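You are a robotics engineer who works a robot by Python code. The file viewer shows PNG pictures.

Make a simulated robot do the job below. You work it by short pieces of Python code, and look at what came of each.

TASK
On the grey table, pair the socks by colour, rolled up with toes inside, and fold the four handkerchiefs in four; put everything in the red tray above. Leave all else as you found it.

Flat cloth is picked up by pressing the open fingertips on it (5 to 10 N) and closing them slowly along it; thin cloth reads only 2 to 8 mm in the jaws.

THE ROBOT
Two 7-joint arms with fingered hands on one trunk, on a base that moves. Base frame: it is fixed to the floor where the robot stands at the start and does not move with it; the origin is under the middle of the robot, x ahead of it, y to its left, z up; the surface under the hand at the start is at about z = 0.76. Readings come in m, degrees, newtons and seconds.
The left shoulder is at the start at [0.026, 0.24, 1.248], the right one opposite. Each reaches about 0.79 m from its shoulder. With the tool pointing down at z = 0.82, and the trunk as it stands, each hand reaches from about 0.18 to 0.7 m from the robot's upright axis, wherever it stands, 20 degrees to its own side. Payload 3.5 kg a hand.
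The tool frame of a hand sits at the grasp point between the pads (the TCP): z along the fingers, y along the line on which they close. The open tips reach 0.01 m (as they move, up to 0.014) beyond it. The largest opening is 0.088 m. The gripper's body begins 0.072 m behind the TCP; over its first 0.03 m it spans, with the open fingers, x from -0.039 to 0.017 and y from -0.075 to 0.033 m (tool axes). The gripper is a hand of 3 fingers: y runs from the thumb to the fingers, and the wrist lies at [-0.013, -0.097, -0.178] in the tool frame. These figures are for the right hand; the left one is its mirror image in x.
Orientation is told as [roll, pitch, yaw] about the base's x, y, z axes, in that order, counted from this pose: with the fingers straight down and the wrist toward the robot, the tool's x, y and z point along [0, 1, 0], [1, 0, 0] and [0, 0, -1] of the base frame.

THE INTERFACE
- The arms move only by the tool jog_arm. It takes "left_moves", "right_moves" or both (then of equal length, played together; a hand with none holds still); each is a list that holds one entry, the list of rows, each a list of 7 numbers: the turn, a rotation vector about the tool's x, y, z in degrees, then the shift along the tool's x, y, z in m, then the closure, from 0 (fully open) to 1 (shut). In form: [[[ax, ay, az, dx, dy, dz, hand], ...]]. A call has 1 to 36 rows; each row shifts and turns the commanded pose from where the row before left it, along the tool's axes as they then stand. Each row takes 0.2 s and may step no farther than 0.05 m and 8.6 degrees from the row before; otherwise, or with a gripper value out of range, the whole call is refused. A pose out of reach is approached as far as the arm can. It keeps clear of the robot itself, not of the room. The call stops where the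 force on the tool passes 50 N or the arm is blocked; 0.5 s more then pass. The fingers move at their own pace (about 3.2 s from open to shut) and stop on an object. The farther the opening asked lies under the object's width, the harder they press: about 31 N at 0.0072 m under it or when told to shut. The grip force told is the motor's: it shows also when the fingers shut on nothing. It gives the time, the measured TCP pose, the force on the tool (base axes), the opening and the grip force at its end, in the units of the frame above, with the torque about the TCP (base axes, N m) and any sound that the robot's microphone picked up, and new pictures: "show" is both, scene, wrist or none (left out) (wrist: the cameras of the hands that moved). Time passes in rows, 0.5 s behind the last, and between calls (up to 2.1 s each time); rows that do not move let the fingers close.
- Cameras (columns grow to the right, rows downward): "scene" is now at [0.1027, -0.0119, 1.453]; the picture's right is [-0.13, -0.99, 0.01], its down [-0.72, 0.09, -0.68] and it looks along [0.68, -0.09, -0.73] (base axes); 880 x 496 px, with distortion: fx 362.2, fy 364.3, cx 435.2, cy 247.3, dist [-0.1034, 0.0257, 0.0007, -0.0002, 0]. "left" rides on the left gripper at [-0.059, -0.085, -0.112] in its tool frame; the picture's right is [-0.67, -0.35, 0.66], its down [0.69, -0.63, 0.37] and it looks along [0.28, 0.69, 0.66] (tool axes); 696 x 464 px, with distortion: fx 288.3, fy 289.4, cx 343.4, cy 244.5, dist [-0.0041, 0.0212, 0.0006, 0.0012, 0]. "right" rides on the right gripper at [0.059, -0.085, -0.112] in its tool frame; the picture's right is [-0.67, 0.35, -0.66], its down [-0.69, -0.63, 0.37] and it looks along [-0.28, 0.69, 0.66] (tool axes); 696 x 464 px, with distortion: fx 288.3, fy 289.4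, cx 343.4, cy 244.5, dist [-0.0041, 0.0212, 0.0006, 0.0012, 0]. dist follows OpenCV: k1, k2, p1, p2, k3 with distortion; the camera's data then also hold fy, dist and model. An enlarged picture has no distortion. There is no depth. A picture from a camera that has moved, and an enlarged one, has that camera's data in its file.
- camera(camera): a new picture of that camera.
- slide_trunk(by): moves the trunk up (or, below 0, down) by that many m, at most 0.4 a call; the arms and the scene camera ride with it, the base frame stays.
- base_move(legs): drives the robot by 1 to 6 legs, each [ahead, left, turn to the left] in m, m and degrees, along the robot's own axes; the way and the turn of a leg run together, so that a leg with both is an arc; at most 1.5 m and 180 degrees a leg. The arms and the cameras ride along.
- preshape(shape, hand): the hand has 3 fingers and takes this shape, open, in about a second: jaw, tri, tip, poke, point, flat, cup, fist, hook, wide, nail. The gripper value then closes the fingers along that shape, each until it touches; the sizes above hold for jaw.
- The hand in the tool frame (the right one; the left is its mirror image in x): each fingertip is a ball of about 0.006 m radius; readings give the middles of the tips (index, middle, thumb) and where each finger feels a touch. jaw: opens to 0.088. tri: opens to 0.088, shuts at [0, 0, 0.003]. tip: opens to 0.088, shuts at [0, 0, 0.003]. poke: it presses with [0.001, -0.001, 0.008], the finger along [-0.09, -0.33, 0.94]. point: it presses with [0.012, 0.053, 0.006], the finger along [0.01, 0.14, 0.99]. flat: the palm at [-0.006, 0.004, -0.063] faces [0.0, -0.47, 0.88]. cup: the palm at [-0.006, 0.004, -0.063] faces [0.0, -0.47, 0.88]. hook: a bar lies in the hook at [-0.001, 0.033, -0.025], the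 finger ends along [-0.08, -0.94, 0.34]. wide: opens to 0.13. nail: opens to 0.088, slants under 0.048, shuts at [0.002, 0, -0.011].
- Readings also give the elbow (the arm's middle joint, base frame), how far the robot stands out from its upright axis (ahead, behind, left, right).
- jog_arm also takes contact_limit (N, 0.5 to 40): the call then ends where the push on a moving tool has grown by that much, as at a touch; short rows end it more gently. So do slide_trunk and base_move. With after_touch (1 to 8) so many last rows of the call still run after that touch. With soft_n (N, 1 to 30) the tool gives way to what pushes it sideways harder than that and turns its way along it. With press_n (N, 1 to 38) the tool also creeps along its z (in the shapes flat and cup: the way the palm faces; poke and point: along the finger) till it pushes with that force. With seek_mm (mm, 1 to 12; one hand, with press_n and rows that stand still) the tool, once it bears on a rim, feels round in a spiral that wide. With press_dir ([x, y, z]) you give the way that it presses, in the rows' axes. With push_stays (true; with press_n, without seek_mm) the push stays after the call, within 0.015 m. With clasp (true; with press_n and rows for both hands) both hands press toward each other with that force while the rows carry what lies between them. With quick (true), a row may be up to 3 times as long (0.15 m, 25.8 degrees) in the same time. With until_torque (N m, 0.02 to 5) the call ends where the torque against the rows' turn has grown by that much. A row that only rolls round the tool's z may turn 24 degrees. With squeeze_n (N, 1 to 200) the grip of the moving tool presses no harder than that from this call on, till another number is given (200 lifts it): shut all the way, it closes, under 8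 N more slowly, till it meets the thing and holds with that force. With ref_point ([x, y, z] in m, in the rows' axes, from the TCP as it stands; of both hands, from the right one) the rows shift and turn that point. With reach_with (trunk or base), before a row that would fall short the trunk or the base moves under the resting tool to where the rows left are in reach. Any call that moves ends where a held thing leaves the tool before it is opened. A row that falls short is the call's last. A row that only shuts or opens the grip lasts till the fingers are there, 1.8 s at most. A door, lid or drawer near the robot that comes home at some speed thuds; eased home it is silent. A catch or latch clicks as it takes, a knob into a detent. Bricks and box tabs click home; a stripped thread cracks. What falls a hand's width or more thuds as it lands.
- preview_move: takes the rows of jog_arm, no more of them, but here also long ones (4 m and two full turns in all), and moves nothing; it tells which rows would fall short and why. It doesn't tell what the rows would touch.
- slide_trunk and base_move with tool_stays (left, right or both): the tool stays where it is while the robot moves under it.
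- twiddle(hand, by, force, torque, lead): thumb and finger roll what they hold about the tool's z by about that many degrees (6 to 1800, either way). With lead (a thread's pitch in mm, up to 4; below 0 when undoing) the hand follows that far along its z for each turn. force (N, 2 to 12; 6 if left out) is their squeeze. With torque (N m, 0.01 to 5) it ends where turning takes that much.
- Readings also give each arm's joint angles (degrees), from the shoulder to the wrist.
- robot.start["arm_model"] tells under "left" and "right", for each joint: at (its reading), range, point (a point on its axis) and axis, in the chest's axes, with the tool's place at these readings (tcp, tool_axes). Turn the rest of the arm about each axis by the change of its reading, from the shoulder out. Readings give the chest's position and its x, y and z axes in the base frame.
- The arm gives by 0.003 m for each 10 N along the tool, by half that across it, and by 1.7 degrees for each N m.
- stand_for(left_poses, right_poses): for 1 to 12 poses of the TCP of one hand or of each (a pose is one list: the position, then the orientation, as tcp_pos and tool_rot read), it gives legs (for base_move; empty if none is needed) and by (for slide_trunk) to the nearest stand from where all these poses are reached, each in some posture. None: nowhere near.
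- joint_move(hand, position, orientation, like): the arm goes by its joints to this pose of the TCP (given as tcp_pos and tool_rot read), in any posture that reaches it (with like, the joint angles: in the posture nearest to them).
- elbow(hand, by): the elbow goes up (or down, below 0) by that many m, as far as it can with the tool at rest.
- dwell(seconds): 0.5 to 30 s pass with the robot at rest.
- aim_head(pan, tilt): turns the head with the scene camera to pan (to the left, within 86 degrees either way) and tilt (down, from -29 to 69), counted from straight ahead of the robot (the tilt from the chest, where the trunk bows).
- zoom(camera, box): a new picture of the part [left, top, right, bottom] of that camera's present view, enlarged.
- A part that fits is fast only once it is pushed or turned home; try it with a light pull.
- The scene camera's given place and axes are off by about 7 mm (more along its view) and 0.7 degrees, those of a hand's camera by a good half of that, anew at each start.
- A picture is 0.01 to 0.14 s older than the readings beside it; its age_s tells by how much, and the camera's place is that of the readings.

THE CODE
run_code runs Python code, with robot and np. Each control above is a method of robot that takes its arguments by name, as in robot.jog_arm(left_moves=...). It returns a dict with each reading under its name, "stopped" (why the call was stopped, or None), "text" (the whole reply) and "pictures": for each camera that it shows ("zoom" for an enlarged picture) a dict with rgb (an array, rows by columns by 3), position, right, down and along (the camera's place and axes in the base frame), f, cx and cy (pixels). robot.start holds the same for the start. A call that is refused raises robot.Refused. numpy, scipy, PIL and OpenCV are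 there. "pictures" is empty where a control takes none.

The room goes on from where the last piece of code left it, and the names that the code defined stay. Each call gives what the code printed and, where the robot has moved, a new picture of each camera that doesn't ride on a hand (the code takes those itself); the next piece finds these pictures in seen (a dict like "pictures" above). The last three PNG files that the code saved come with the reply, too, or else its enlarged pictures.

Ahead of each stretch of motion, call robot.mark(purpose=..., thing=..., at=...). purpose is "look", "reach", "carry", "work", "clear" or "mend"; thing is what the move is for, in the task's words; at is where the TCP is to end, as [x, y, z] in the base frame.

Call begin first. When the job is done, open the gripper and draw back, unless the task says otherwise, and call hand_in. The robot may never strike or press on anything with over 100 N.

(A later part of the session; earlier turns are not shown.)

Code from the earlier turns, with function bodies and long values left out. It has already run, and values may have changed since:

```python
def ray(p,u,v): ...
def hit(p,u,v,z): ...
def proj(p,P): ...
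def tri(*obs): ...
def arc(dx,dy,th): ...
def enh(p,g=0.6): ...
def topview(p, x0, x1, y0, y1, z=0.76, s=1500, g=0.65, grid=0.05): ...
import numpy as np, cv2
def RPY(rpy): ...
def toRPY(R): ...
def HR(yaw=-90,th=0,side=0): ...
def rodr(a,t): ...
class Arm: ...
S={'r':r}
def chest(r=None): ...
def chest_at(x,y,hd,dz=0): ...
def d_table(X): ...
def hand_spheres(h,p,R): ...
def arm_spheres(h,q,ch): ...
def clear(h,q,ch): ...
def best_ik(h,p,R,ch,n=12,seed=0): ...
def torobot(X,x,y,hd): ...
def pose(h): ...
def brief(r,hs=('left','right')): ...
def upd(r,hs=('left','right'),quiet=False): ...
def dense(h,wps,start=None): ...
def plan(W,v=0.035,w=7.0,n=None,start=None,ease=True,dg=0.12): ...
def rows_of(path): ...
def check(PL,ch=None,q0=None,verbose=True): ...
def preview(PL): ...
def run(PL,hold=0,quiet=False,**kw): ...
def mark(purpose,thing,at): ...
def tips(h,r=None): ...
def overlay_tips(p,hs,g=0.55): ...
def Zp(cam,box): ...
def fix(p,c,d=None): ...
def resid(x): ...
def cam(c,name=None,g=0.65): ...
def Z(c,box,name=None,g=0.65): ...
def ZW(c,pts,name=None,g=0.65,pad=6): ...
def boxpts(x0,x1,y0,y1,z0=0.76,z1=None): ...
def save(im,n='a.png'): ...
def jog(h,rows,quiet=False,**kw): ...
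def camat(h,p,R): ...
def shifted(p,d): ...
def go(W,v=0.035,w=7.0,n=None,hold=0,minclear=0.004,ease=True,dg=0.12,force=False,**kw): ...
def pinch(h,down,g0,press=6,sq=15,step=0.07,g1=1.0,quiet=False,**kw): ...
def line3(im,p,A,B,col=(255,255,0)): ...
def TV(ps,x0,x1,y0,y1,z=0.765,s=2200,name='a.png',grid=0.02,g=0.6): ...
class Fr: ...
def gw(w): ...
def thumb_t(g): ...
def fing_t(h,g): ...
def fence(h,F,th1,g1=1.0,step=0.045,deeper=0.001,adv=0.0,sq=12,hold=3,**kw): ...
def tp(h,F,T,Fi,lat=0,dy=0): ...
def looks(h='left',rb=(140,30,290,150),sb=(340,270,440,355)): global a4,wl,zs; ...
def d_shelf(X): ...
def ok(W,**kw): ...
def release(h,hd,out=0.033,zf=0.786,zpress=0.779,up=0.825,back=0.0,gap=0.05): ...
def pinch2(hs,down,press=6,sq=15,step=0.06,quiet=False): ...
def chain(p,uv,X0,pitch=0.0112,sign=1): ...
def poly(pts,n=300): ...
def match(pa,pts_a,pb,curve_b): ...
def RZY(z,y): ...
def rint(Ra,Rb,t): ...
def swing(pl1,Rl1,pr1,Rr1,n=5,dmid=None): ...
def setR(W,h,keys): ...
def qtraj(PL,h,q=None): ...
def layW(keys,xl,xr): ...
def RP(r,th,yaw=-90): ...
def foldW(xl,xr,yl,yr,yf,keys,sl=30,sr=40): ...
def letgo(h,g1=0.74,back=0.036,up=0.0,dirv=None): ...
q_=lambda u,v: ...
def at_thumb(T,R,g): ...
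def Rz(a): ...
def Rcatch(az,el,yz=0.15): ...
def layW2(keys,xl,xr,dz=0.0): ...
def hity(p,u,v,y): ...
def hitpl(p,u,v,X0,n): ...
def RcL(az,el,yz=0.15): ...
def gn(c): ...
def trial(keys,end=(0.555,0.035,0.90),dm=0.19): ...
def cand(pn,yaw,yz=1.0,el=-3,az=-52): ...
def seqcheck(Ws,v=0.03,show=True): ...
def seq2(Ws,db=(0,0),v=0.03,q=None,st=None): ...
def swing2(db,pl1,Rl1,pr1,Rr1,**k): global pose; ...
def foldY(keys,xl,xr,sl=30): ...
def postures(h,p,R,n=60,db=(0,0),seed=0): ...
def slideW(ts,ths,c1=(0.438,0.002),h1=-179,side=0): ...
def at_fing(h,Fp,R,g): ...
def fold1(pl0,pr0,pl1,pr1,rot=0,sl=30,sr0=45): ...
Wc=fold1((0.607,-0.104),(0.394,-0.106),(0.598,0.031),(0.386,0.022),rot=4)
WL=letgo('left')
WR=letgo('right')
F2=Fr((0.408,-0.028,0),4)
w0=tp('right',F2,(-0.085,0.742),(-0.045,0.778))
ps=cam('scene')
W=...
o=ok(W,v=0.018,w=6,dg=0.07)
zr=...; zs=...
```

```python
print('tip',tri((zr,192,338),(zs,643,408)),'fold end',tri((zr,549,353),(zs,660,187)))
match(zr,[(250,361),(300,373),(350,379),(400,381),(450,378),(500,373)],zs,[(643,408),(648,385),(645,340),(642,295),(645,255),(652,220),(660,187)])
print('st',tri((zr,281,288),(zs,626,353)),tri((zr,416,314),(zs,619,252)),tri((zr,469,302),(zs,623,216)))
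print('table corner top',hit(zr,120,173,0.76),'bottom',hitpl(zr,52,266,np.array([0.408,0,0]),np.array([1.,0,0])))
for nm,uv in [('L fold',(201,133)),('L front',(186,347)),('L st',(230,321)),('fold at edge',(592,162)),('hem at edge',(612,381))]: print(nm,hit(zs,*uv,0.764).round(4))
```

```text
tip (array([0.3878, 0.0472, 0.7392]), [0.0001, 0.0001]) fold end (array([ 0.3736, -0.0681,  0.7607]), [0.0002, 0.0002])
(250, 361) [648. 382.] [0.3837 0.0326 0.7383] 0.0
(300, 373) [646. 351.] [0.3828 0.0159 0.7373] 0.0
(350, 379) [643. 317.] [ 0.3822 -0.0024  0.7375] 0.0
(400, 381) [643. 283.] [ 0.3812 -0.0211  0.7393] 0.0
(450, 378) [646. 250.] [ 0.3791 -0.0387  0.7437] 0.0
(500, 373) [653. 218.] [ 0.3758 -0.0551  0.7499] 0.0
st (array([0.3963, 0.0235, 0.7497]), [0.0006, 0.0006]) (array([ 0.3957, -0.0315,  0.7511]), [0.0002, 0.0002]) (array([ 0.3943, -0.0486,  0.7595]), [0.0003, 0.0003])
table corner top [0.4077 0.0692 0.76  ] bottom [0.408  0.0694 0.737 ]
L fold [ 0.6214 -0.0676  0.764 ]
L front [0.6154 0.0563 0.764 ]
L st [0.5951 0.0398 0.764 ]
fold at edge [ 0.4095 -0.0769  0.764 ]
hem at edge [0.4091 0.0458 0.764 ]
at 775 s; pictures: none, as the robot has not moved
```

```python
mark('reach','blue handkerchief end',(0.39,-0.014,0.772))
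r=robot.base_move(legs=[[0.05,-0.025,0]]); upd(r); print(r.get('robot x, y, heading'),r.get('stopped'))
F2=Fr((0.408,-0.014,0),3)
K=[((-0.075,0.735),(-0.030,0.779)),((-0.045,0.727),(0.002,0.779)),((-0.018,0.728),(0.028,0.780)),((-0.017,0.745),(0.018,0.779)),((-0.0195,0.760),(0.003,0.778)),((-0.020,0.7675),(-0.0085,0.7735))]
Wp={'right':[tp('right',F2,a,b) for a,b in K]}; Wp['right'][-1]=Wp['right'][-1][:2]+(1.0,)
print([(np.round(w[0],3).tolist(),round(-toRPY(w[1])[1]),w[2] and round(w[2],2)) for w in Wp['right']])
seq2([Wp],v=0.012); o=ok(Wp,v=0.012,w=6,dg=0.06,ease=False); print(o)
```

```text
L p [0.7016, 0.0463, 0.8251] rot [-34.7, -21.6, -100.3] F [0.3, -0.2, -3.1] w 0.0319 gf 0.1 q [6.7, 63.8, -52.0, 125.2, -31.1, -21.8, 120.5]
R p [0.3073, 0.0081, 0.7789] rot [12.9, -37.6, -50.1] F [-0.2, -0.2, 1.2] w 0.0389 gf 0.0 q [-9.4, 25.8, 4.1, 96.1, 121.1, -62.7, -61.1]
[0.5591, 0.3856, -90.0] None
[([0.354, -0.017, 0.759], 45, 0.42), ([0.385, -0.015, 0.755], 48, 0.34), ([0.411, -0.014, 0.756], 49, 0.35), ([0.407, -0.014, 0.764], 45, 0.58), ([0.398, -0.015, 0.771], 40, 0.81), ([0.393, -0.015, 0.772], 38, 1.0)]
 r [  19   28  -13   70  138 -100  -69] st7 e0.000 c0.036
(True, 0.035, 'every row is in reach')
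at 777 s; pictures: scene
```

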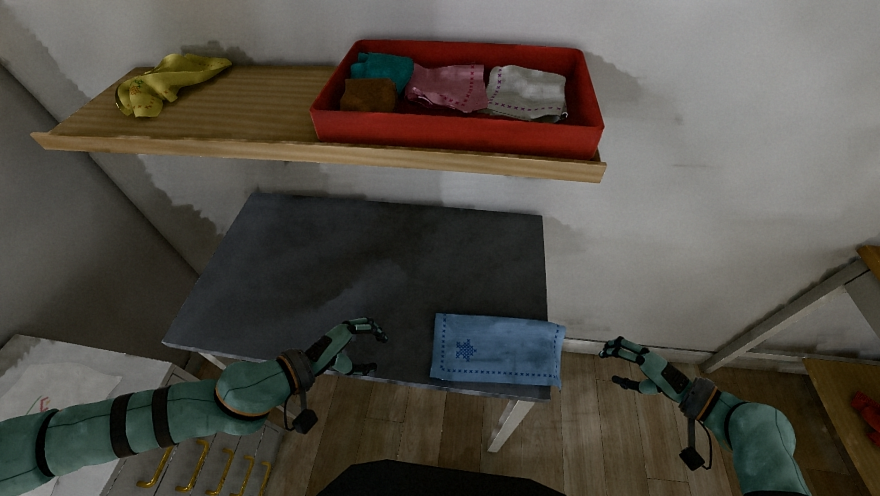

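```python
K=[((-0.075,0.735),(-0.030,0.779)),((-0.045,0.726),(0.000,0.779)),((-0.016,0.727),(0.026,0.780)),((-0.019,0.743),(0.014,0.779)),((-0.022,0.758),(0.001,0.778)),((-0.021,0.7675),(-0.0095,0.7735))]
Wp={'right':[tp('right',F2,a,b) for a,b in K]}; Wp['right'][-1]=Wp['right'][-1][:2]+(1.0,)
o=ok(Wp,v=0.011,w=6,dg=0.06,ease=False); print(o)
if o[0]:
    r=go(Wp,v=0.011,w=6,dg=0.06,ease=False,hold=3,squeeze_n=12)
    zs=ZW('scene',boxpts(0.34,0.66,-0.12,0.08,0.76,0.79),'a.png'); zr=ZW('right',boxpts(0.36,0.43,-0.08,0.05,0.735,0.785),'c.png')
```

```text
(True, 0.035, 'every row is in reach')
R p [0.3931, -0.013, 0.7739] rot [-0.3, -38.3, 3.3] F [0.0, 1.7, 1.4] w 0.0 gf 12.1 q [18.4, 27.1, -10.9, 71.0, 137.0, -101.9, -67.3]
  > right joints allow a turn about the tool's z of: [170.0, -160.0]
at 784 s; pictures: scene, a.png, c.png
```

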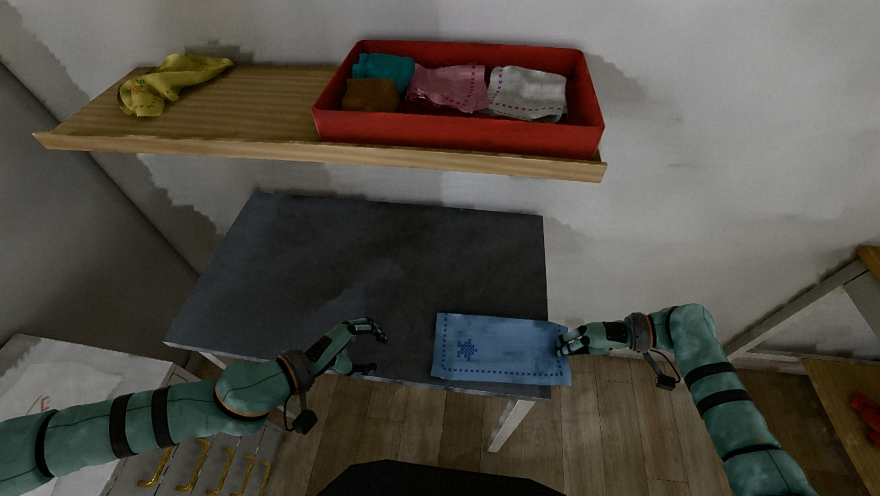

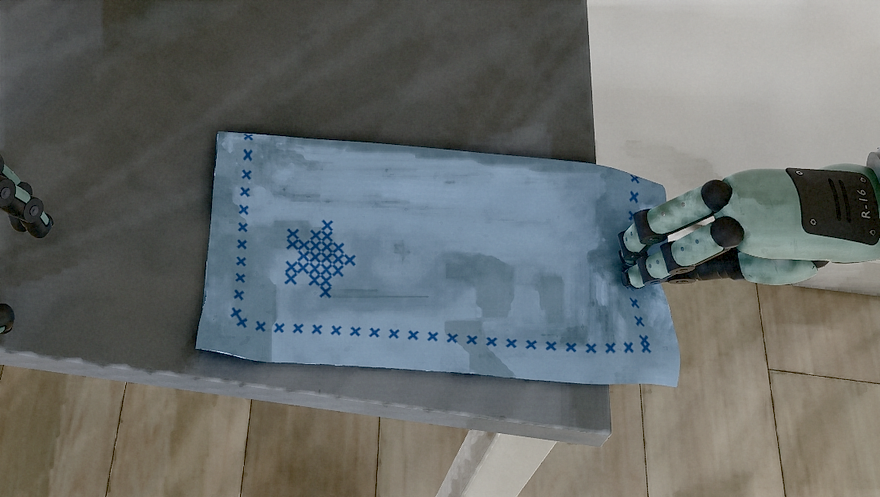

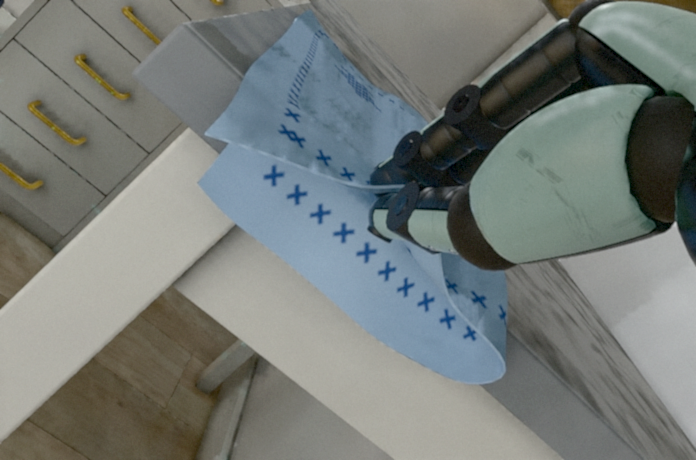

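```python
Rl=HR(-92,0,0)
K=[((-0.024,0.766),(-0.003,0.783)),((-0.045,0.762),(-0.020,0.784)),((-0.066,0.745),(-0.030,0.780))]
W={'right':[tp('right',F2,a,b) for a,b in K],'left':[((0.655,0.02,0.815),RP(-22,12,-96),0.55),((0.60,0.0,0.80),RP(-7,3,-93),0.47),((0.583,-0.006,0.777),Rl,0.45)]}
seq2([W],v=0.018); o=ok(W,v=0.018,w=6,dg=0.07); print(o)
if o[0]:
    mark('mend','blue handkerchief',(0.598,-0.006,0.772))
    r=go(W,v=0.018,w=6,dg=0.07,hold=0); print(tips('left').round(4))
    pL,RL=pose('left'); dl=RL.T@np.array([0.015,0.0007,0])/4
    r=jog('left',[[0,0,0,0,0,0.004,0.45]]+[[0,0,0,0,0,0,0.45]]*3+[[0,0,0,*dl,0.45]]*4,press_n=5); print(tips('left').round(4))
    zs=ZW('scene',boxpts(0.34,0.66,-0.12,0.08,0.76,0.79),'a.png'); zr=ZW('right',boxpts(0.36,0.43,-0.09,0.06,0.72,0.785),'c.png')
```

```text
r [  22   28   -9   56  149 -113  -72] st4 e0.000 c0.060 l [  39   25  -68  108   36 -104  111] st13 e0.000 c0.052
(True, 0.052, 'every row is in reach')
R p [0.3574, -0.0169, 0.7642] rot [0.3, -44.4, 2.5] F [0.6, 2.3, 2.3] w 0.038 gf 0.1 q [21.5, 28.1, -9.3, 57.4, 148.4, -111.8, -71.6]
L p [0.5833, -0.0067, 0.7766] rot [-0.1, -0.1, -92.0] F [-0.7, 0.4, -2.0] w 0.0471 gf 0.1 q [38.4, 25.2, -67.2, 108.7, 35.7, -104.1, 110.2]
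  > left joints allow a turn about the tool's z of: [80.0, -50.0]
  > right joints allow a turn about the tool's z of: [190.0, -150.0]
[[ 0.5773 -0.0362  0.7736]
 [ 0.5909 -0.0372  0.7725]
 [ 0.5853  0.0241  0.7745]]
L p [0.5967, -0.0061, 0.771] rot [-0.2, -0.2, -92.1] F [-1.5, -0.9, 6.8] w 0.0486 gf 0.1 q [37.4, 27.6, -67.3, 109.5, 34.3, -101.5, 109.2]
  > left joints allow a turn about the tool's z of: [80.0, -60.0]
[[ 0.5906 -0.0356  0.768 ]
 [ 0.604  -0.0357  0.7686]
 [ 0.5979  0.0253  0.7685]]
at 789 s; pictures: scene, a.png, c.png
```

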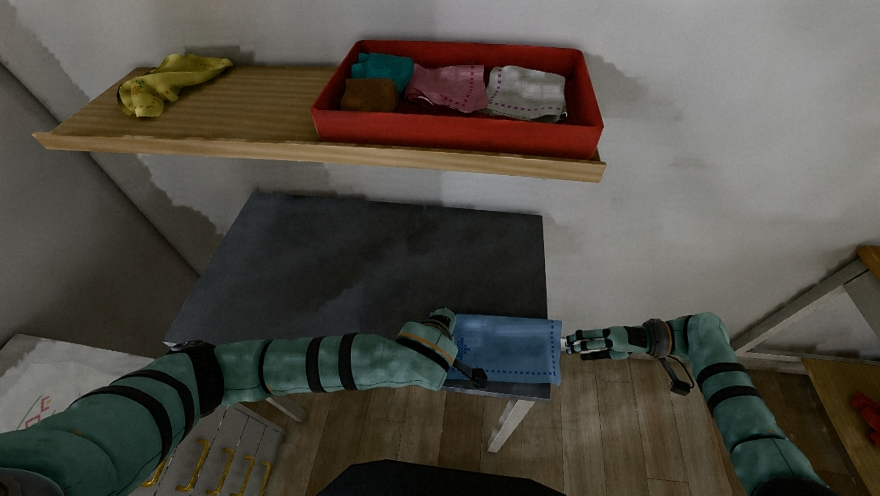

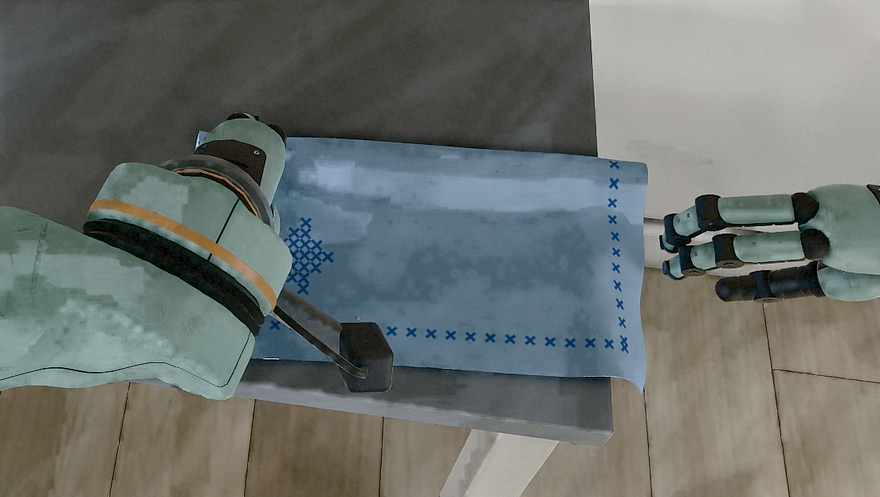

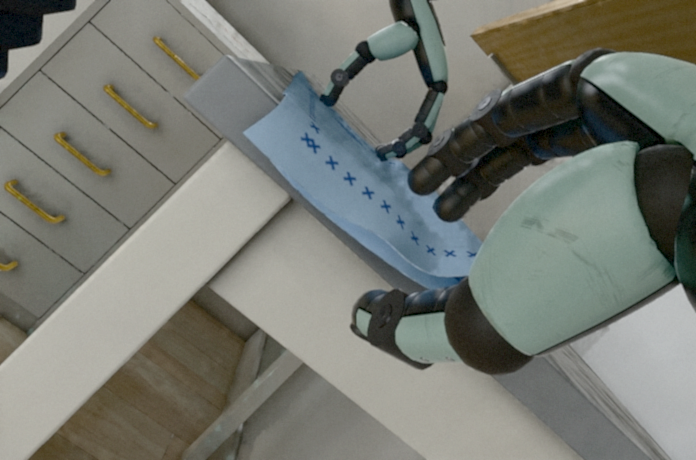

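```python
za=ZW('right',boxpts(0.378,0.41,-0.05,0.02,0.735,0.765),'a.png',0.5)
match(zr,[(243,133),(290,182),(330,213),(370,235),(400,255)],zs,[(642,394),(646,360),(644,300),(643,250),(646,200),(647,163)])
for uv in [(330,218),(360,245),(390,268),(425,290)]:
    print(uv,[(lambda X:(X.round(4).tolist(),round(float(np.hypot(X[0]-0.408,X[2]-0.761)),4)))(hitpl(zr,*uv,np.array([x_,0,0]),np.array([1.,0,0]))) for x_ in (0.388,0.395,0.402)])
```

```text
(243, 133) [642. 392.] [0.3898 0.0431 0.7463] 0.0
(290, 182) [646. 348.] [0.386  0.0194 0.7455] 0.0001
(330, 213) [644. 312.] [0.3856 0.0009 0.7471] 0.0001
(370, 235) [644. 278.] [ 0.3857 -0.0161  0.7511] 0.0001
(400, 255) [643. 251.] [ 0.3855 -0.0304  0.7534] 0.0
(330, 218) [([0.388, -0.001, 0.7452], 0.0255), ([0.395, -0.0025, 0.7436], 0.0217), ([0.402, -0.004, 0.7421], 0.0199)]
(360, 245) [([0.388, -0.0169, 0.7453], 0.0254), ([0.395, -0.0191, 0.7437], 0.0216), ([0.402, -0.0212, 0.7422], 0.0198)]
(390, 268) [([0.388, -0.0323, 0.7466], 0.0247), ([0.395, -0.0351, 0.745], 0.0206), ([0.402, -0.0379, 0.7435], 0.0185)]
(425, 290) [([0.388, -0.0495, 0.7495], 0.0231), ([0.395, -0.053, 0.7481], 0.0183), ([0.402, -0.0565, 0.7467], 0.0155)]
at 789 s; pictures: a.png
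```

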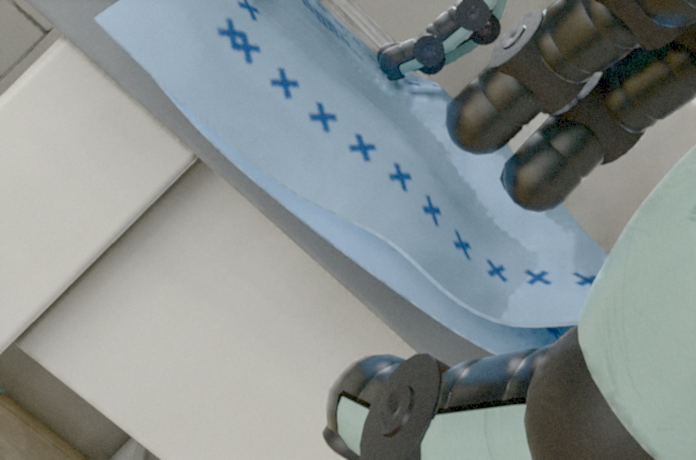

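```python
F2=Fr((0.408,-0.013,0),3)
K=[((-0.042,0.730),(0.000,0.779)),((-0.008,0.731),(0.032,0.780)),((-0.0105,0.744),(0.023,0.779)),((-0.012,0.757),(0.012,0.778)),((-0.0115,0.7675),(0.0,0.7735))]
pL,RL=pose('left')
W={'right':[tp('right',F2,a,b) for a,b in K],'left':[(pL+[0,0,0.002],RL,None),(pL+[0.001,0,0.016],RL,0.47),((0.615,0.0,0.80),RP(-6,3,-93),0.5),((0.64,0.015,0.815),RP(-14,8,-95),0.55),((0.66,0.03,0.82),RP(-22,12,-97),0.58)]}
W['right'][-1]=W['right'][-1][:2]+(1.0,)
o=ok(W,v=0.011,w=5,dg=0.06,ease=False); print(o)
if o[0]:
    mark('reach','blue handkerchief end',W['right'][-1][0])
    r=go(W,v=0.011,w=5,dg=0.06,ease=False,hold=3,squeeze_n=12)
    zs=ZW('scene',boxpts(0.34,0.66,-0.12,0.08,0.76,0.79),'a.png'); zr=ZW('right',boxpts(0.37,0.43,-0.08,0.05,0.735,0.785),'c.png')
```

```text
(True, 0.031, 'every row is in reach')
R p [0.4014, -0.0131, 0.7721] rot [-0.3, -38.7, 3.4] F [0.9, 0.7, 4.1] w 0.0 gf 12.1 q [18.6, 26.1, -11.2, 70.7, 136.3, -101.5, -67.6]
L p [0.6614, 0.0305, 0.8177] rot [-21.7, -11.5, -97.1] F [-1.6, -1.7, -0.6] w 0.0378 gf 0.1 q [25.4, 55.5, -65.5, 129.8, 8.0, -60.9, 109.3]
  > left joints allow a turn about the tool's z of: [300.0, -90.0]
  > right joints allow a turn about the tool's z of: [160.0, -160.0]
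at 794 s; pictures: scene, a.png, c.png
```

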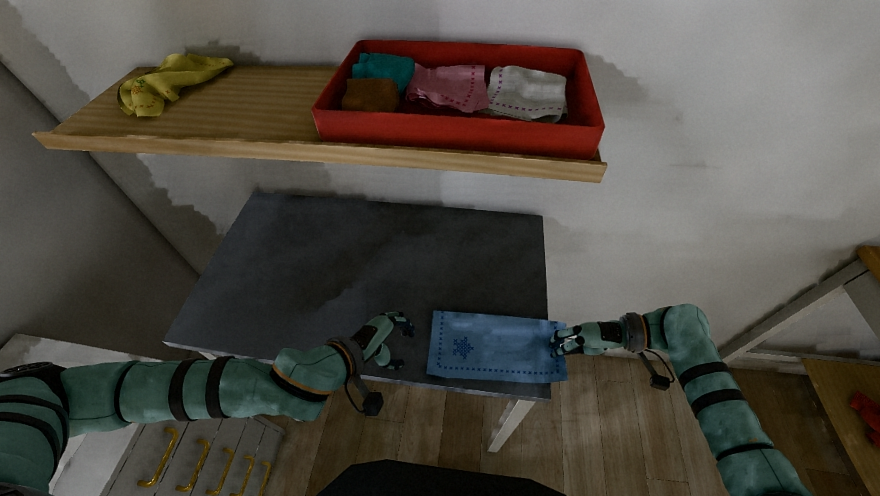

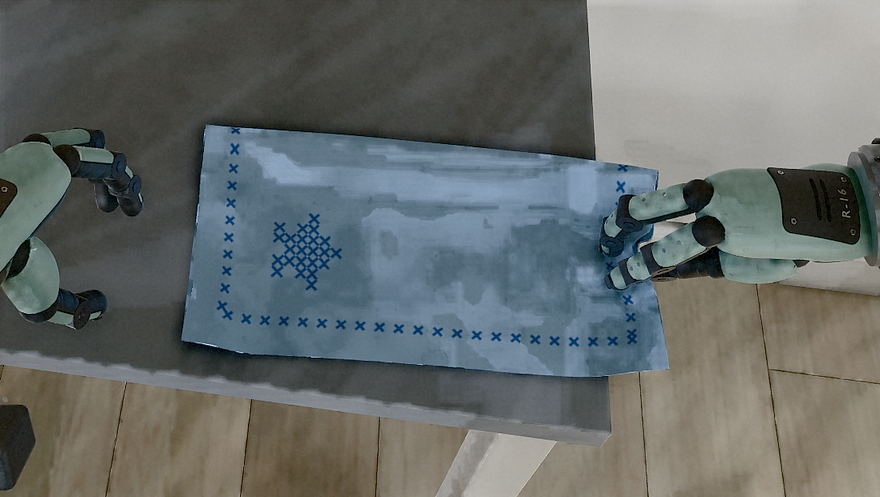

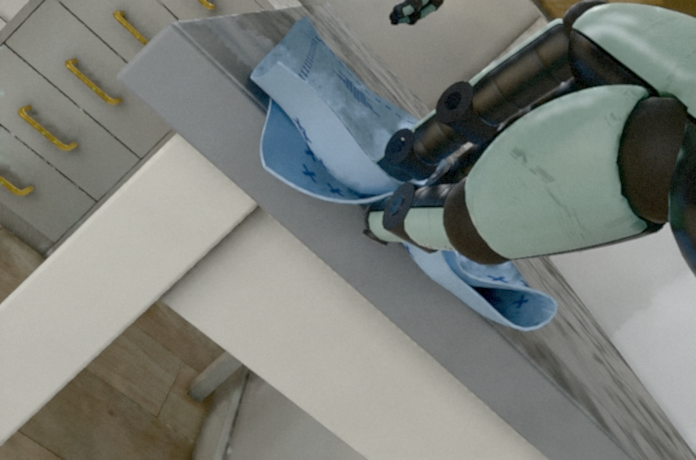

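```python
Wd={'right':[((0.392,-0.0135,0.80),HR(3,36),None),((0.362,-0.015,0.83),HR(3,30),None),((0.327,-0.017,0.85),HR(3,24),None)]}
KF=[(0.355,0.862,12),(0.40,0.862,-3),(0.44,0.848,-17),(0.47,0.823,-28),(0.485,0.80,-34),(0.489,0.79,-36)]
Wf={'right':[((x_,-0.014,z_),HR(3,t_),None) for x_,z_,t_ in KF]}
seq2([Wd,Wf],v=0.016); o=ok({'right':Wd['right']+Wf['right']},v=0.02); print(o)
if o[0]:
    mark('work','blue handkerchief',(0.489,-0.01,0.79))
    r=go(Wd,v=0.014,w=5,hold=1)
    zs=ZW('scene',boxpts(0.30,0.58,-0.11,0.08,0.76,0.85),'a.png'); zl=ZW('left',boxpts(0.32,0.54,-0.09,0.06,0.755,0.86),'b.png')
```

```text
r [  18   42  -10   89  135 -101  -50] st4 e0.000 c0.054
 r [  50   23  -58   91   86 -113   11] st7 e0.000 c0.028
(True, 0.028, 'every row is in reach')
R p [0.3274, -0.0172, 0.8499] rot [0.2, -24.0, 2.8] F [1.2, 2.2, 0.4] w 0.0 gf 11.5 q [18.3, 43.0, -10.5, 89.8, 135.3, -100.2, -50.1]
  > right joints allow a turn about the tool's z of: [160.0, -190.0]
at 796 s; pictures: scene, a.png, b.png
```

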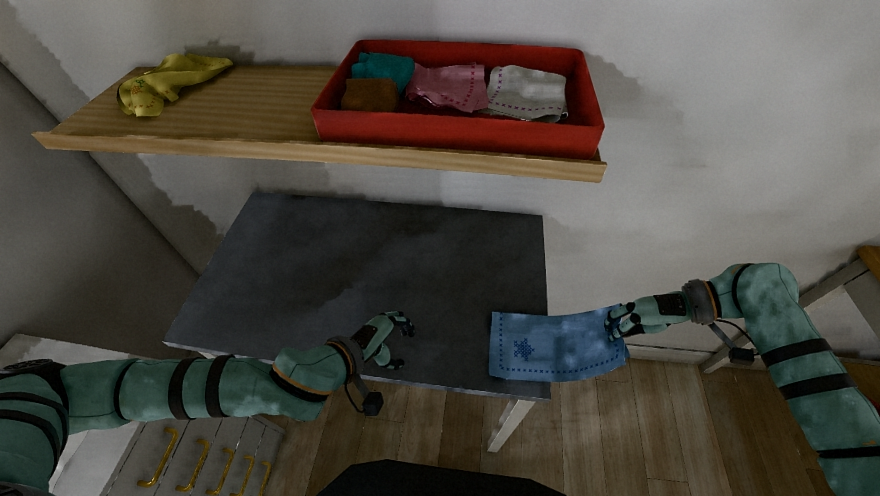

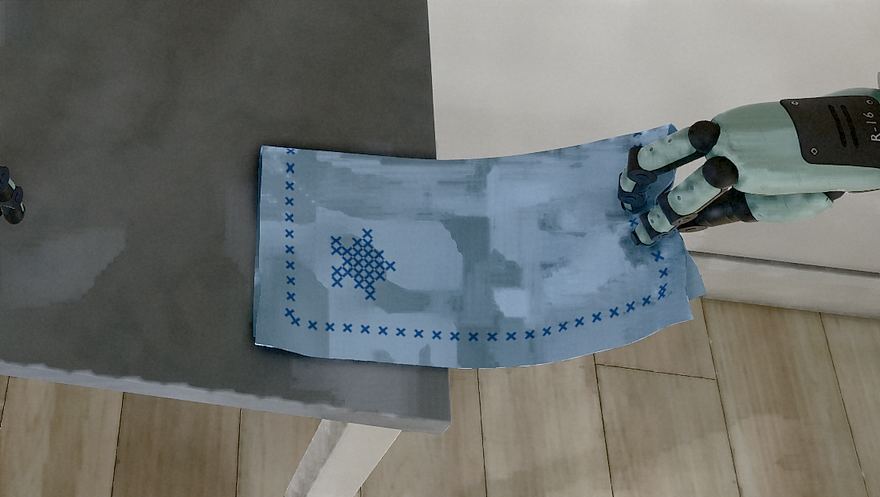

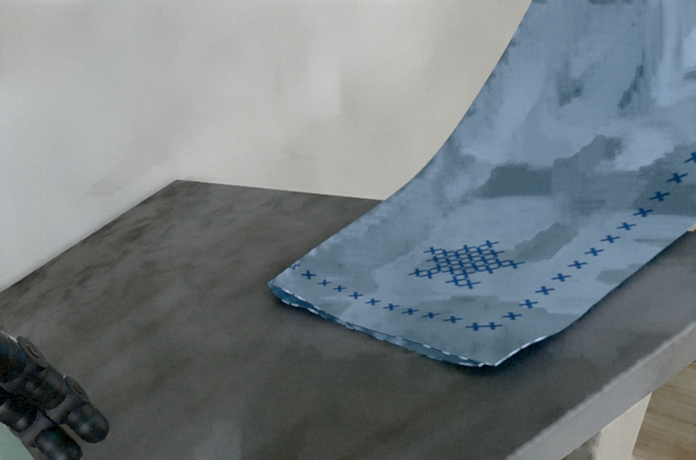

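```python
for nm,uv in [('L fold',(261,146)),('L mid',(257,245)),('L front',(254,345)),('fold at edge',(436,160)),('hem at edge',(447,367))]: print(nm,hit(zs,*uv,0.764).round(4))
print(hit(zl,268,284,0.765).round(4),hit(zl,494,365,0.763).round(4))
```

```text
L fold [ 0.5168 -0.0815  0.764 ]
L mid [ 0.5164 -0.0158  0.764 ]
L front [0.5155 0.0432 0.764 ]
fold at edge [ 0.4096 -0.0856  0.764 ]
hem at edge [0.4105 0.0412 0.764 ]
[ 0.5107 -0.0867  0.765 ] [0.5116 0.0385 0.763 ]
at 796 s; pictures: none, as the robot has not moved
```

```python
KF=[(0.324,0.853,22),(0.355,0.864,11),(0.40,0.864,-3),(0.44,0.85,-17)]
Wf={'right':[((x_,-0.017,z_),HR(2,t_),None) for x_,z_,t_ in KF]}
r=go(Wf,v=0.014,w=5,hold=1)
zs=ZW('scene',boxpts(0.33,0.56,-0.11,0.08,0.76,0.83),'a.png'); zl=ZW('left',boxpts(0.36,0.54,-0.09,0.06,0.755,0.87),'b.png'); zr=cam('right','c.png')
```

```text
R p [0.4404, -0.0167, 0.8495] rot [0.0, 17.2, 2.0] F [1.6, 0.6, -0.5] w 0.0 gf 11.7 q [41.5, 37.9, -42.1, 107.0, 97.1, -104.5, -0.6]
  > right joints allow a turn about the tool's z of: [140.0, -240.0]
at 799 s; pictures: scene, a.png, b.png, c.png
```

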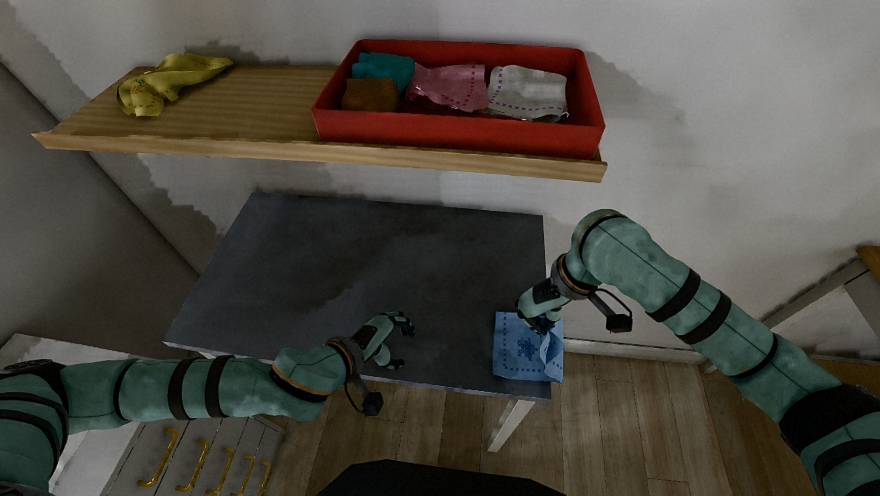

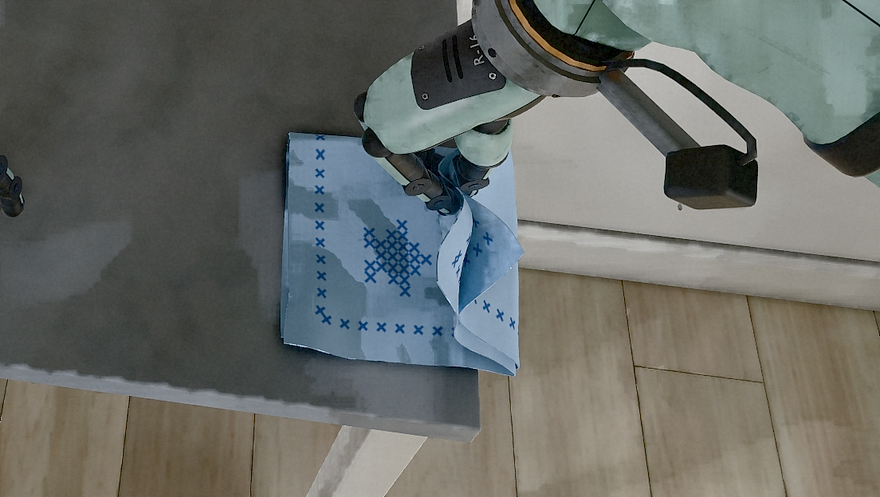

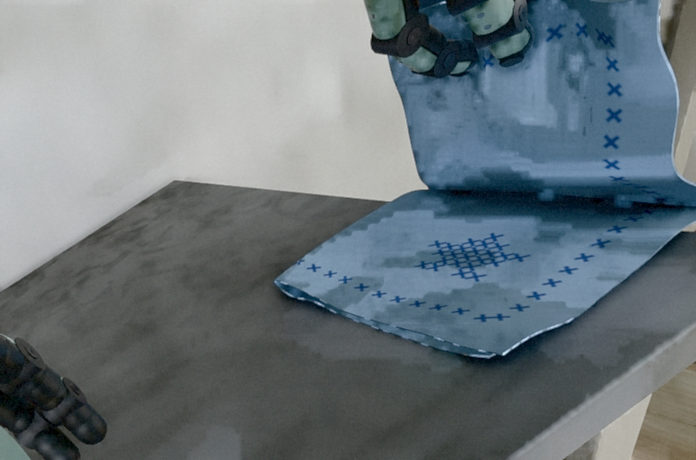

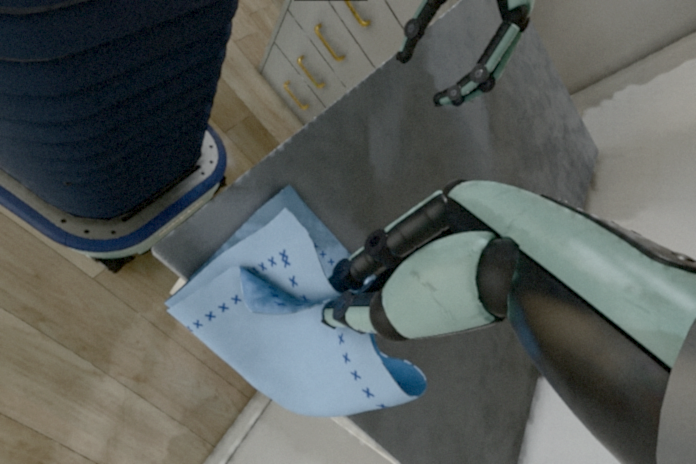

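```python
E={}
for nm,uv in [('L fold',(288,133)),('L mid',(284,240)),('L front',(281,343)),('bend front',(518,372)),('bend mid',(517,220))]: E[nm]=hit(zs,*uv,0.764); print(nm,E[nm].round(4))
print(hit(zl,275,282,0.765).round(4),hit(zl,502,356,0.763).round(4),hit(zr,290,186,0.763).round(4))
xe=E['L mid'][0]-0.002-0.021+0.002
Wf={'right':[((xe-0.019,-0.017,0.827),HR(1,-27),None),((xe-0.004,-0.017,0.803),HR(1,-33),None),((xe,-0.017,0.79),HR(1,-36),None)]}
print(xe,ok(Wf,v=0.012,w=5))
r=go(Wf,v=0.012,w=5,hold=1)
zs=ZW('scene',boxpts(0.36,0.55,-0.10,0.06,0.76,0.79),'a.png'); zl=ZW('left',boxpts(0.38,0.54,-0.09,0.06,0.755,0.82),'b.png'); zr=ZW('right',boxpts(0.38,0.53,-0.09,0.05,0.755,0.79),'c.png')
```

```text
L fold [ 0.5106 -0.0825  0.764 ]
L mid [ 0.5104 -0.0161  0.764 ]
L front [0.5098 0.0408 0.764 ]
bend front [0.3895 0.0395 0.764 ]
bend mid [ 0.3832 -0.0447  0.764 ]
[ 0.5067 -0.0842  0.765 ] [0.5057 0.0374 0.763 ] [0.5113 0.0399 0.763 ]
0.48941716458708295 (True, 0.026, 'every row is in reach')
R p [0.4897, -0.0169, 0.7901] rot [-0.2, 35.8, 0.9] F [1.1, 1.3, -0.4] w 0.0 gf 11.7 q [49.8, 22.8, -57.9, 91.0, 86.1, -112.5, 12.4]
  > right joints allow a turn about the tool's z of: [120.0, -90.0]
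at 801 s; pictures: scene, a.png, b.png, c.png
```

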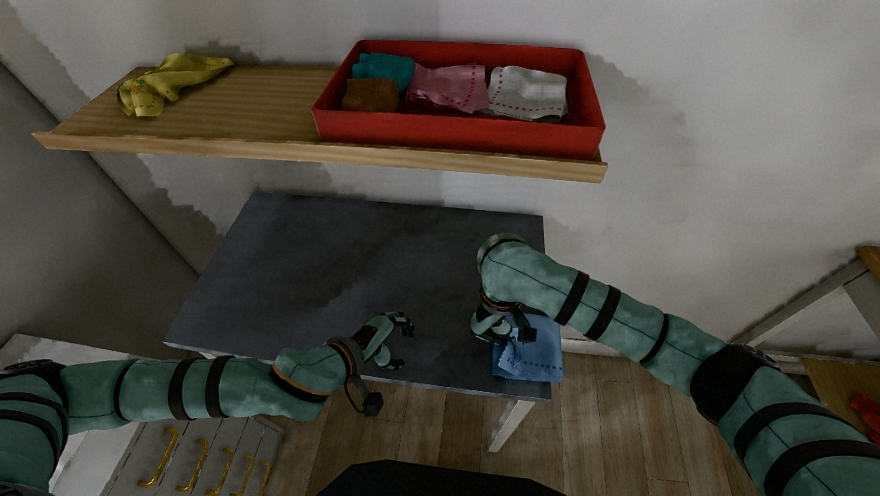

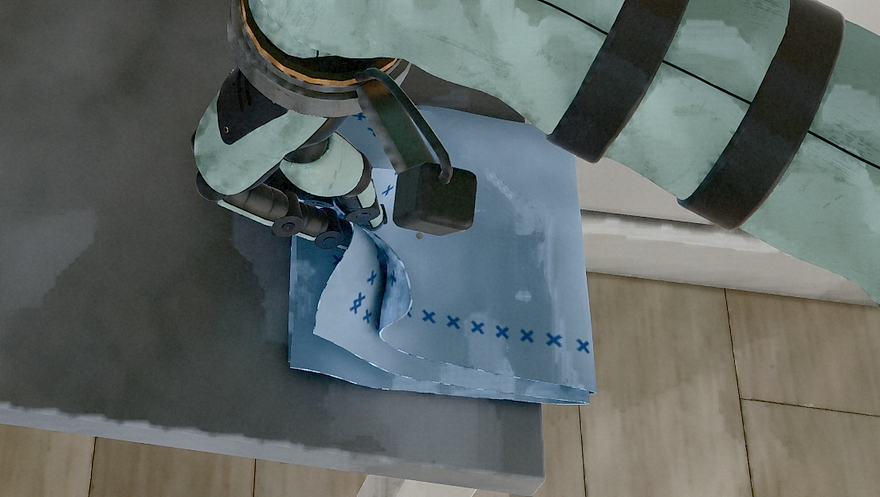

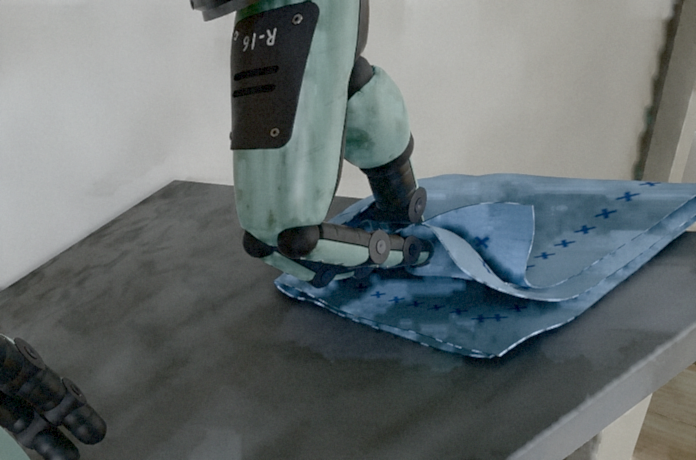

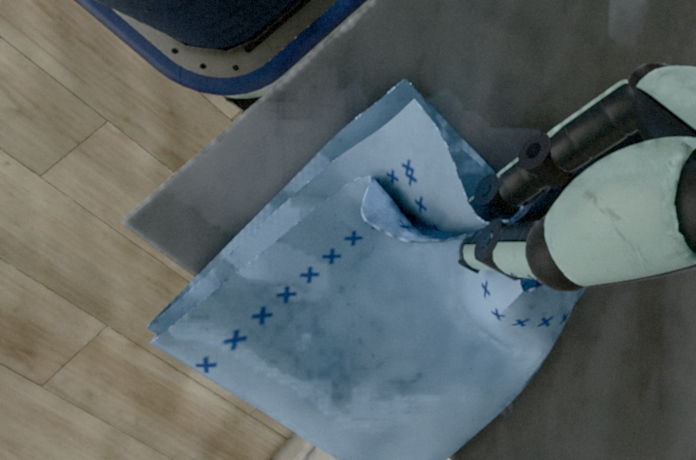

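```python
F3=Fr((0.4895,-0.015,0),1)
K=[((-0.022,0.802),(0.003,0.784)),((-0.008,0.800),(0.018,0.781)),((0.012,0.799),(0.038,0.781)),((0.020,0.822),(0.048,0.803))]
W={'right':[tp('right',F3,a,b) for a,b in K]+[((0.49,-0.012,0.85),HR(1,-18),0.68)]}
seq2([W],v=0.015); o=ok(W,v=0.014,w=6,dg=0.07); print(o)
if o[0]:
    mark('clear','blue handkerchief',(0.49,-0.012,0.85))
    r=go(W,v=0.014,w=6,dg=0.07,hold=1)
    zs=ZW('scene',boxpts(0.36,0.55,-0.10,0.06,0.76,0.79),'a.png'); zl=ZW('left',boxpts(0.38,0.54,-0.09,0.06,0.755,0.82),'b.png'); zr=ZW('right',boxpts(0.38,0.53,-0.09,0.05,0.755,0.79),'c.png')
```

```text
r [  45   31  -46  104   93 -106    6] st4 e0.000 c0.030
(True, 0.03, 'every row is in reach')
R p [0.4893, -0.012, 0.85] rot [0.0, 18.4, 1.1] F [3.0, 1.5, -1.1] w 0.0282 gf 0.0 q [45.2, 30.9, -46.1, 104.9, 93.8, -106.6, 6.9]
  > right joints allow a turn about the tool's z of: [120.0, -240.0]
at 804 s; pictures: scene, a.png, b.png, c.png
```

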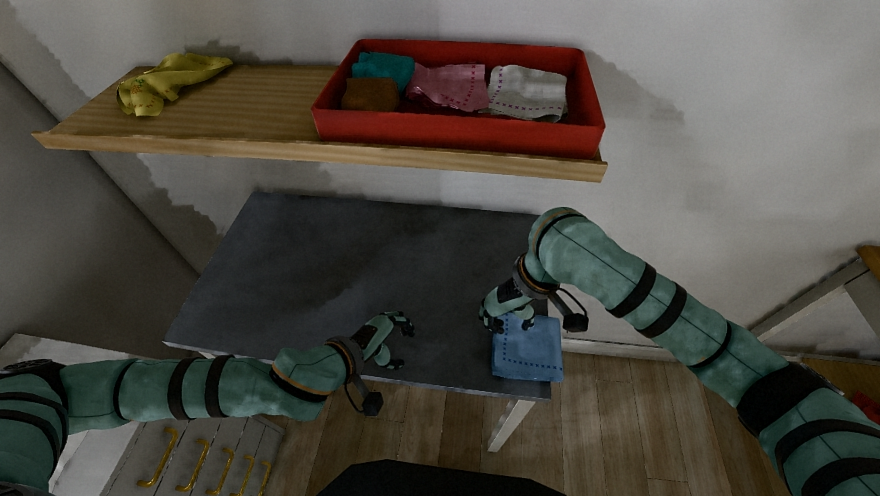

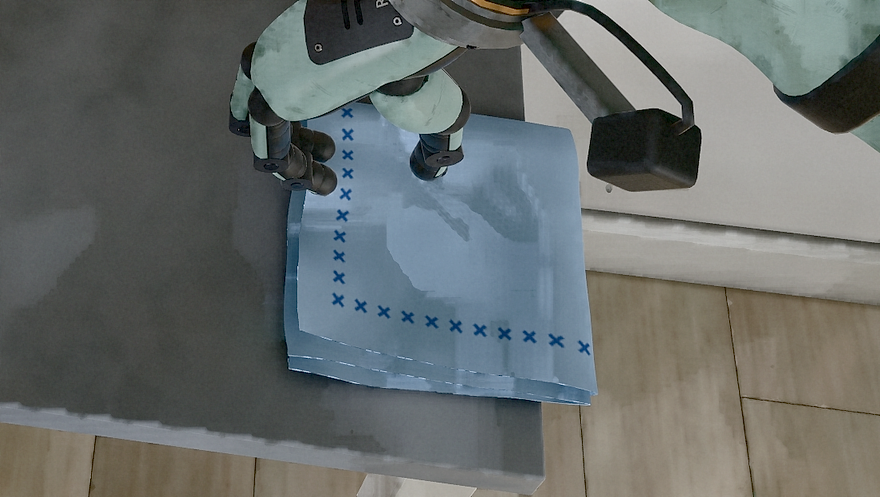

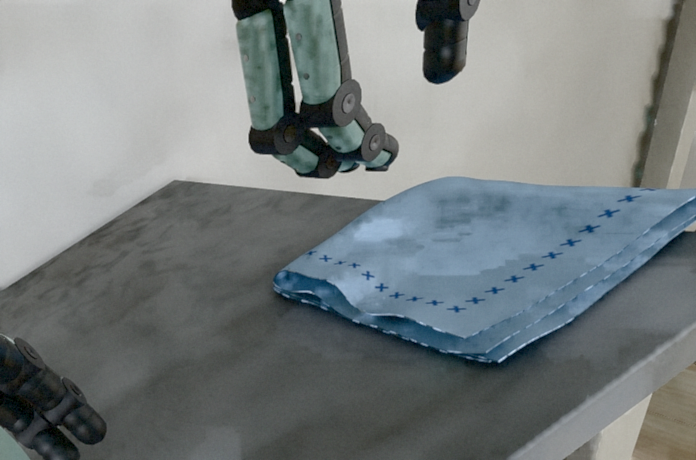

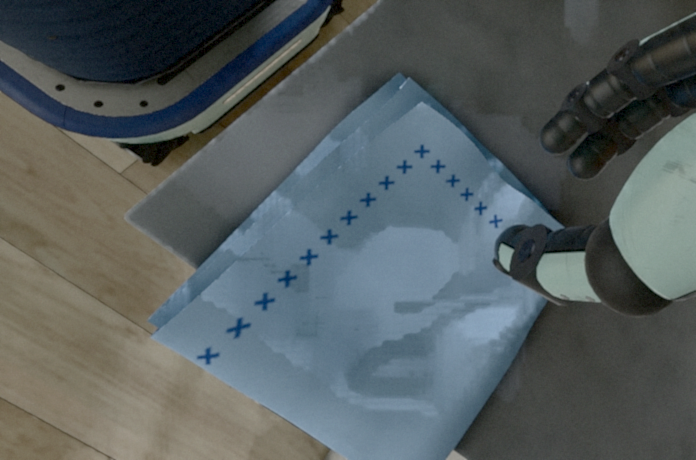

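```python
print(hit(zs,572,130,0.765).round(4),hit(zs,596,393,0.765).round(4),hit(zs,592,404,0.76).round(4))
F2=Fr((0.408,-0.021,0),2)
w0=tp('right',F2,(-0.066,0.742),(-0.028,0.782))
W={'right':[((0.42,-0.017,0.848),HR(2,6),0.6),((0.365,-0.021,0.81),HR(2,30),0.52),w0]}
seq2([W]); o=ok(W,v=0.025,w=7); print(o)
if o[0]:
    mark('reach','blue handkerchief',(0.402,-0.021,0.773))
    r=go(W,v=0.025,w=7,hold=1)
    zs=ZW('scene',boxpts(0.34,0.55,-0.10,0.06,0.76,0.79),'a.png'); zr=ZW('right',boxpts(0.37,0.43,-0.09,0.05,0.735,0.785),'c.png')
```

```text
[ 0.389  -0.0821  0.765 ] [0.3881 0.035  0.765 ] [0.3886 0.0378 0.76  ]
 r [  24   28  -12   52  153 -112  -75] st10 e0.000 c0.030
(True, 0.03, 'every row is in reach')
R p [0.3593, -0.0226, 0.7635] rot [-0.2, -47.1, 1.9] F [0.5, 1.7, 1.8] w 0.0428 gf 0.1 q [23.2, 28.0, -10.7, 52.8, 152.3, -112.4, -74.5]
  > right joints allow a turn about the tool's z of: [80.0, -150.0]
at 807 s; pictures: scene, a.png, c.png
```

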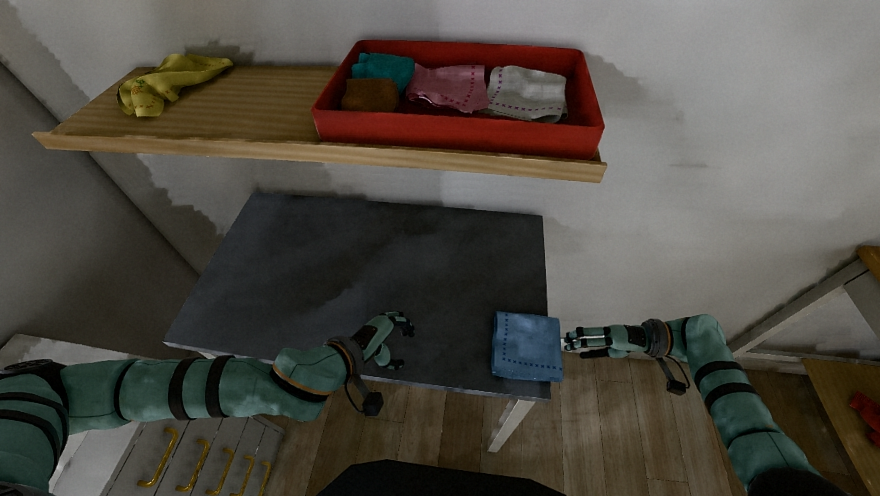

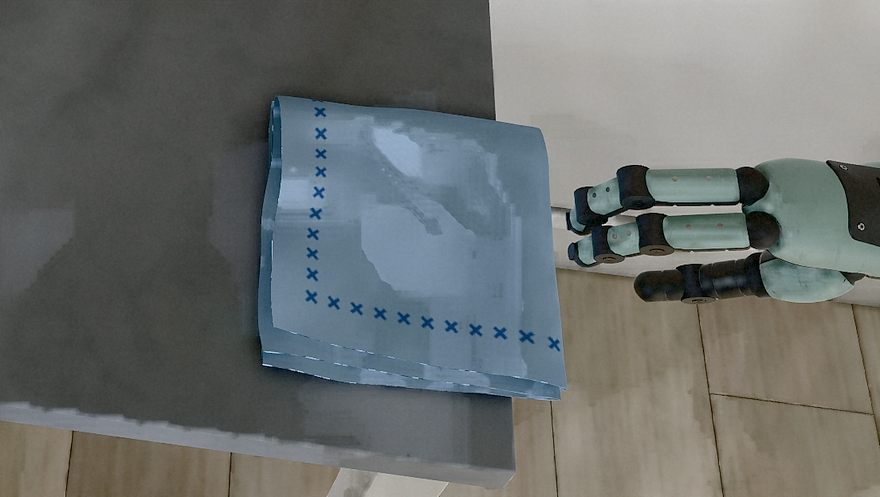

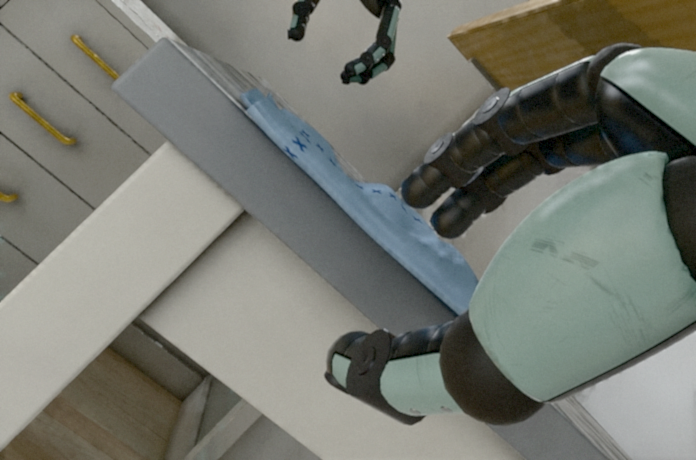

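```python
F2=Fr((0.408,-0.0215,0),1)
K=[((-0.034,0.742),(0.006,0.784)),((-0.0105,0.744),(0.026,0.784)),((-0.0098,0.757),(0.020,0.783)),((-0.0085,0.766),(0.011,0.782)),((-0.0065,0.7695),(0.005,0.7755))]
W={'right':[tp('right',F2,a,b) for a,b in K]}; W['right'][-1]=W['right'][-1][:2]+(1.0,)
o=ok(W,v=0.011,w=5,dg=0.06,ease=False); print(o)
if o[0]:
    r=go(W,v=0.011,w=5,dg=0.06,ease=False,hold=3,squeeze_n=12)
    zs=ZW('scene',boxpts(0.34,0.55,-0.10,0.06,0.76,0.79),'a.png'); zr=ZW('right',boxpts(0.37,0.43,-0.09,0.05,0.735,0.785),'c.png')
zt=ZW('scene',boxpts(0.42,0.70,-0.355,-0.125,1.095,1.142),'b.png')
```

```text
(True, 0.041, 'every row is in reach')
R p [0.4068, -0.0217, 0.7746] rot [-0.1, -38.4, 1.3] F [1.2, 1.7, 2.2] w 0.0 gf 11.8 q [19.1, 26.9, -13.0, 71.5, 135.5, -96.7, -68.5]
  > right joints allow a turn about the tool's z of: [160.0, -160.0]
at 810 s; pictures: scene, a.png, c.png, b.png
```

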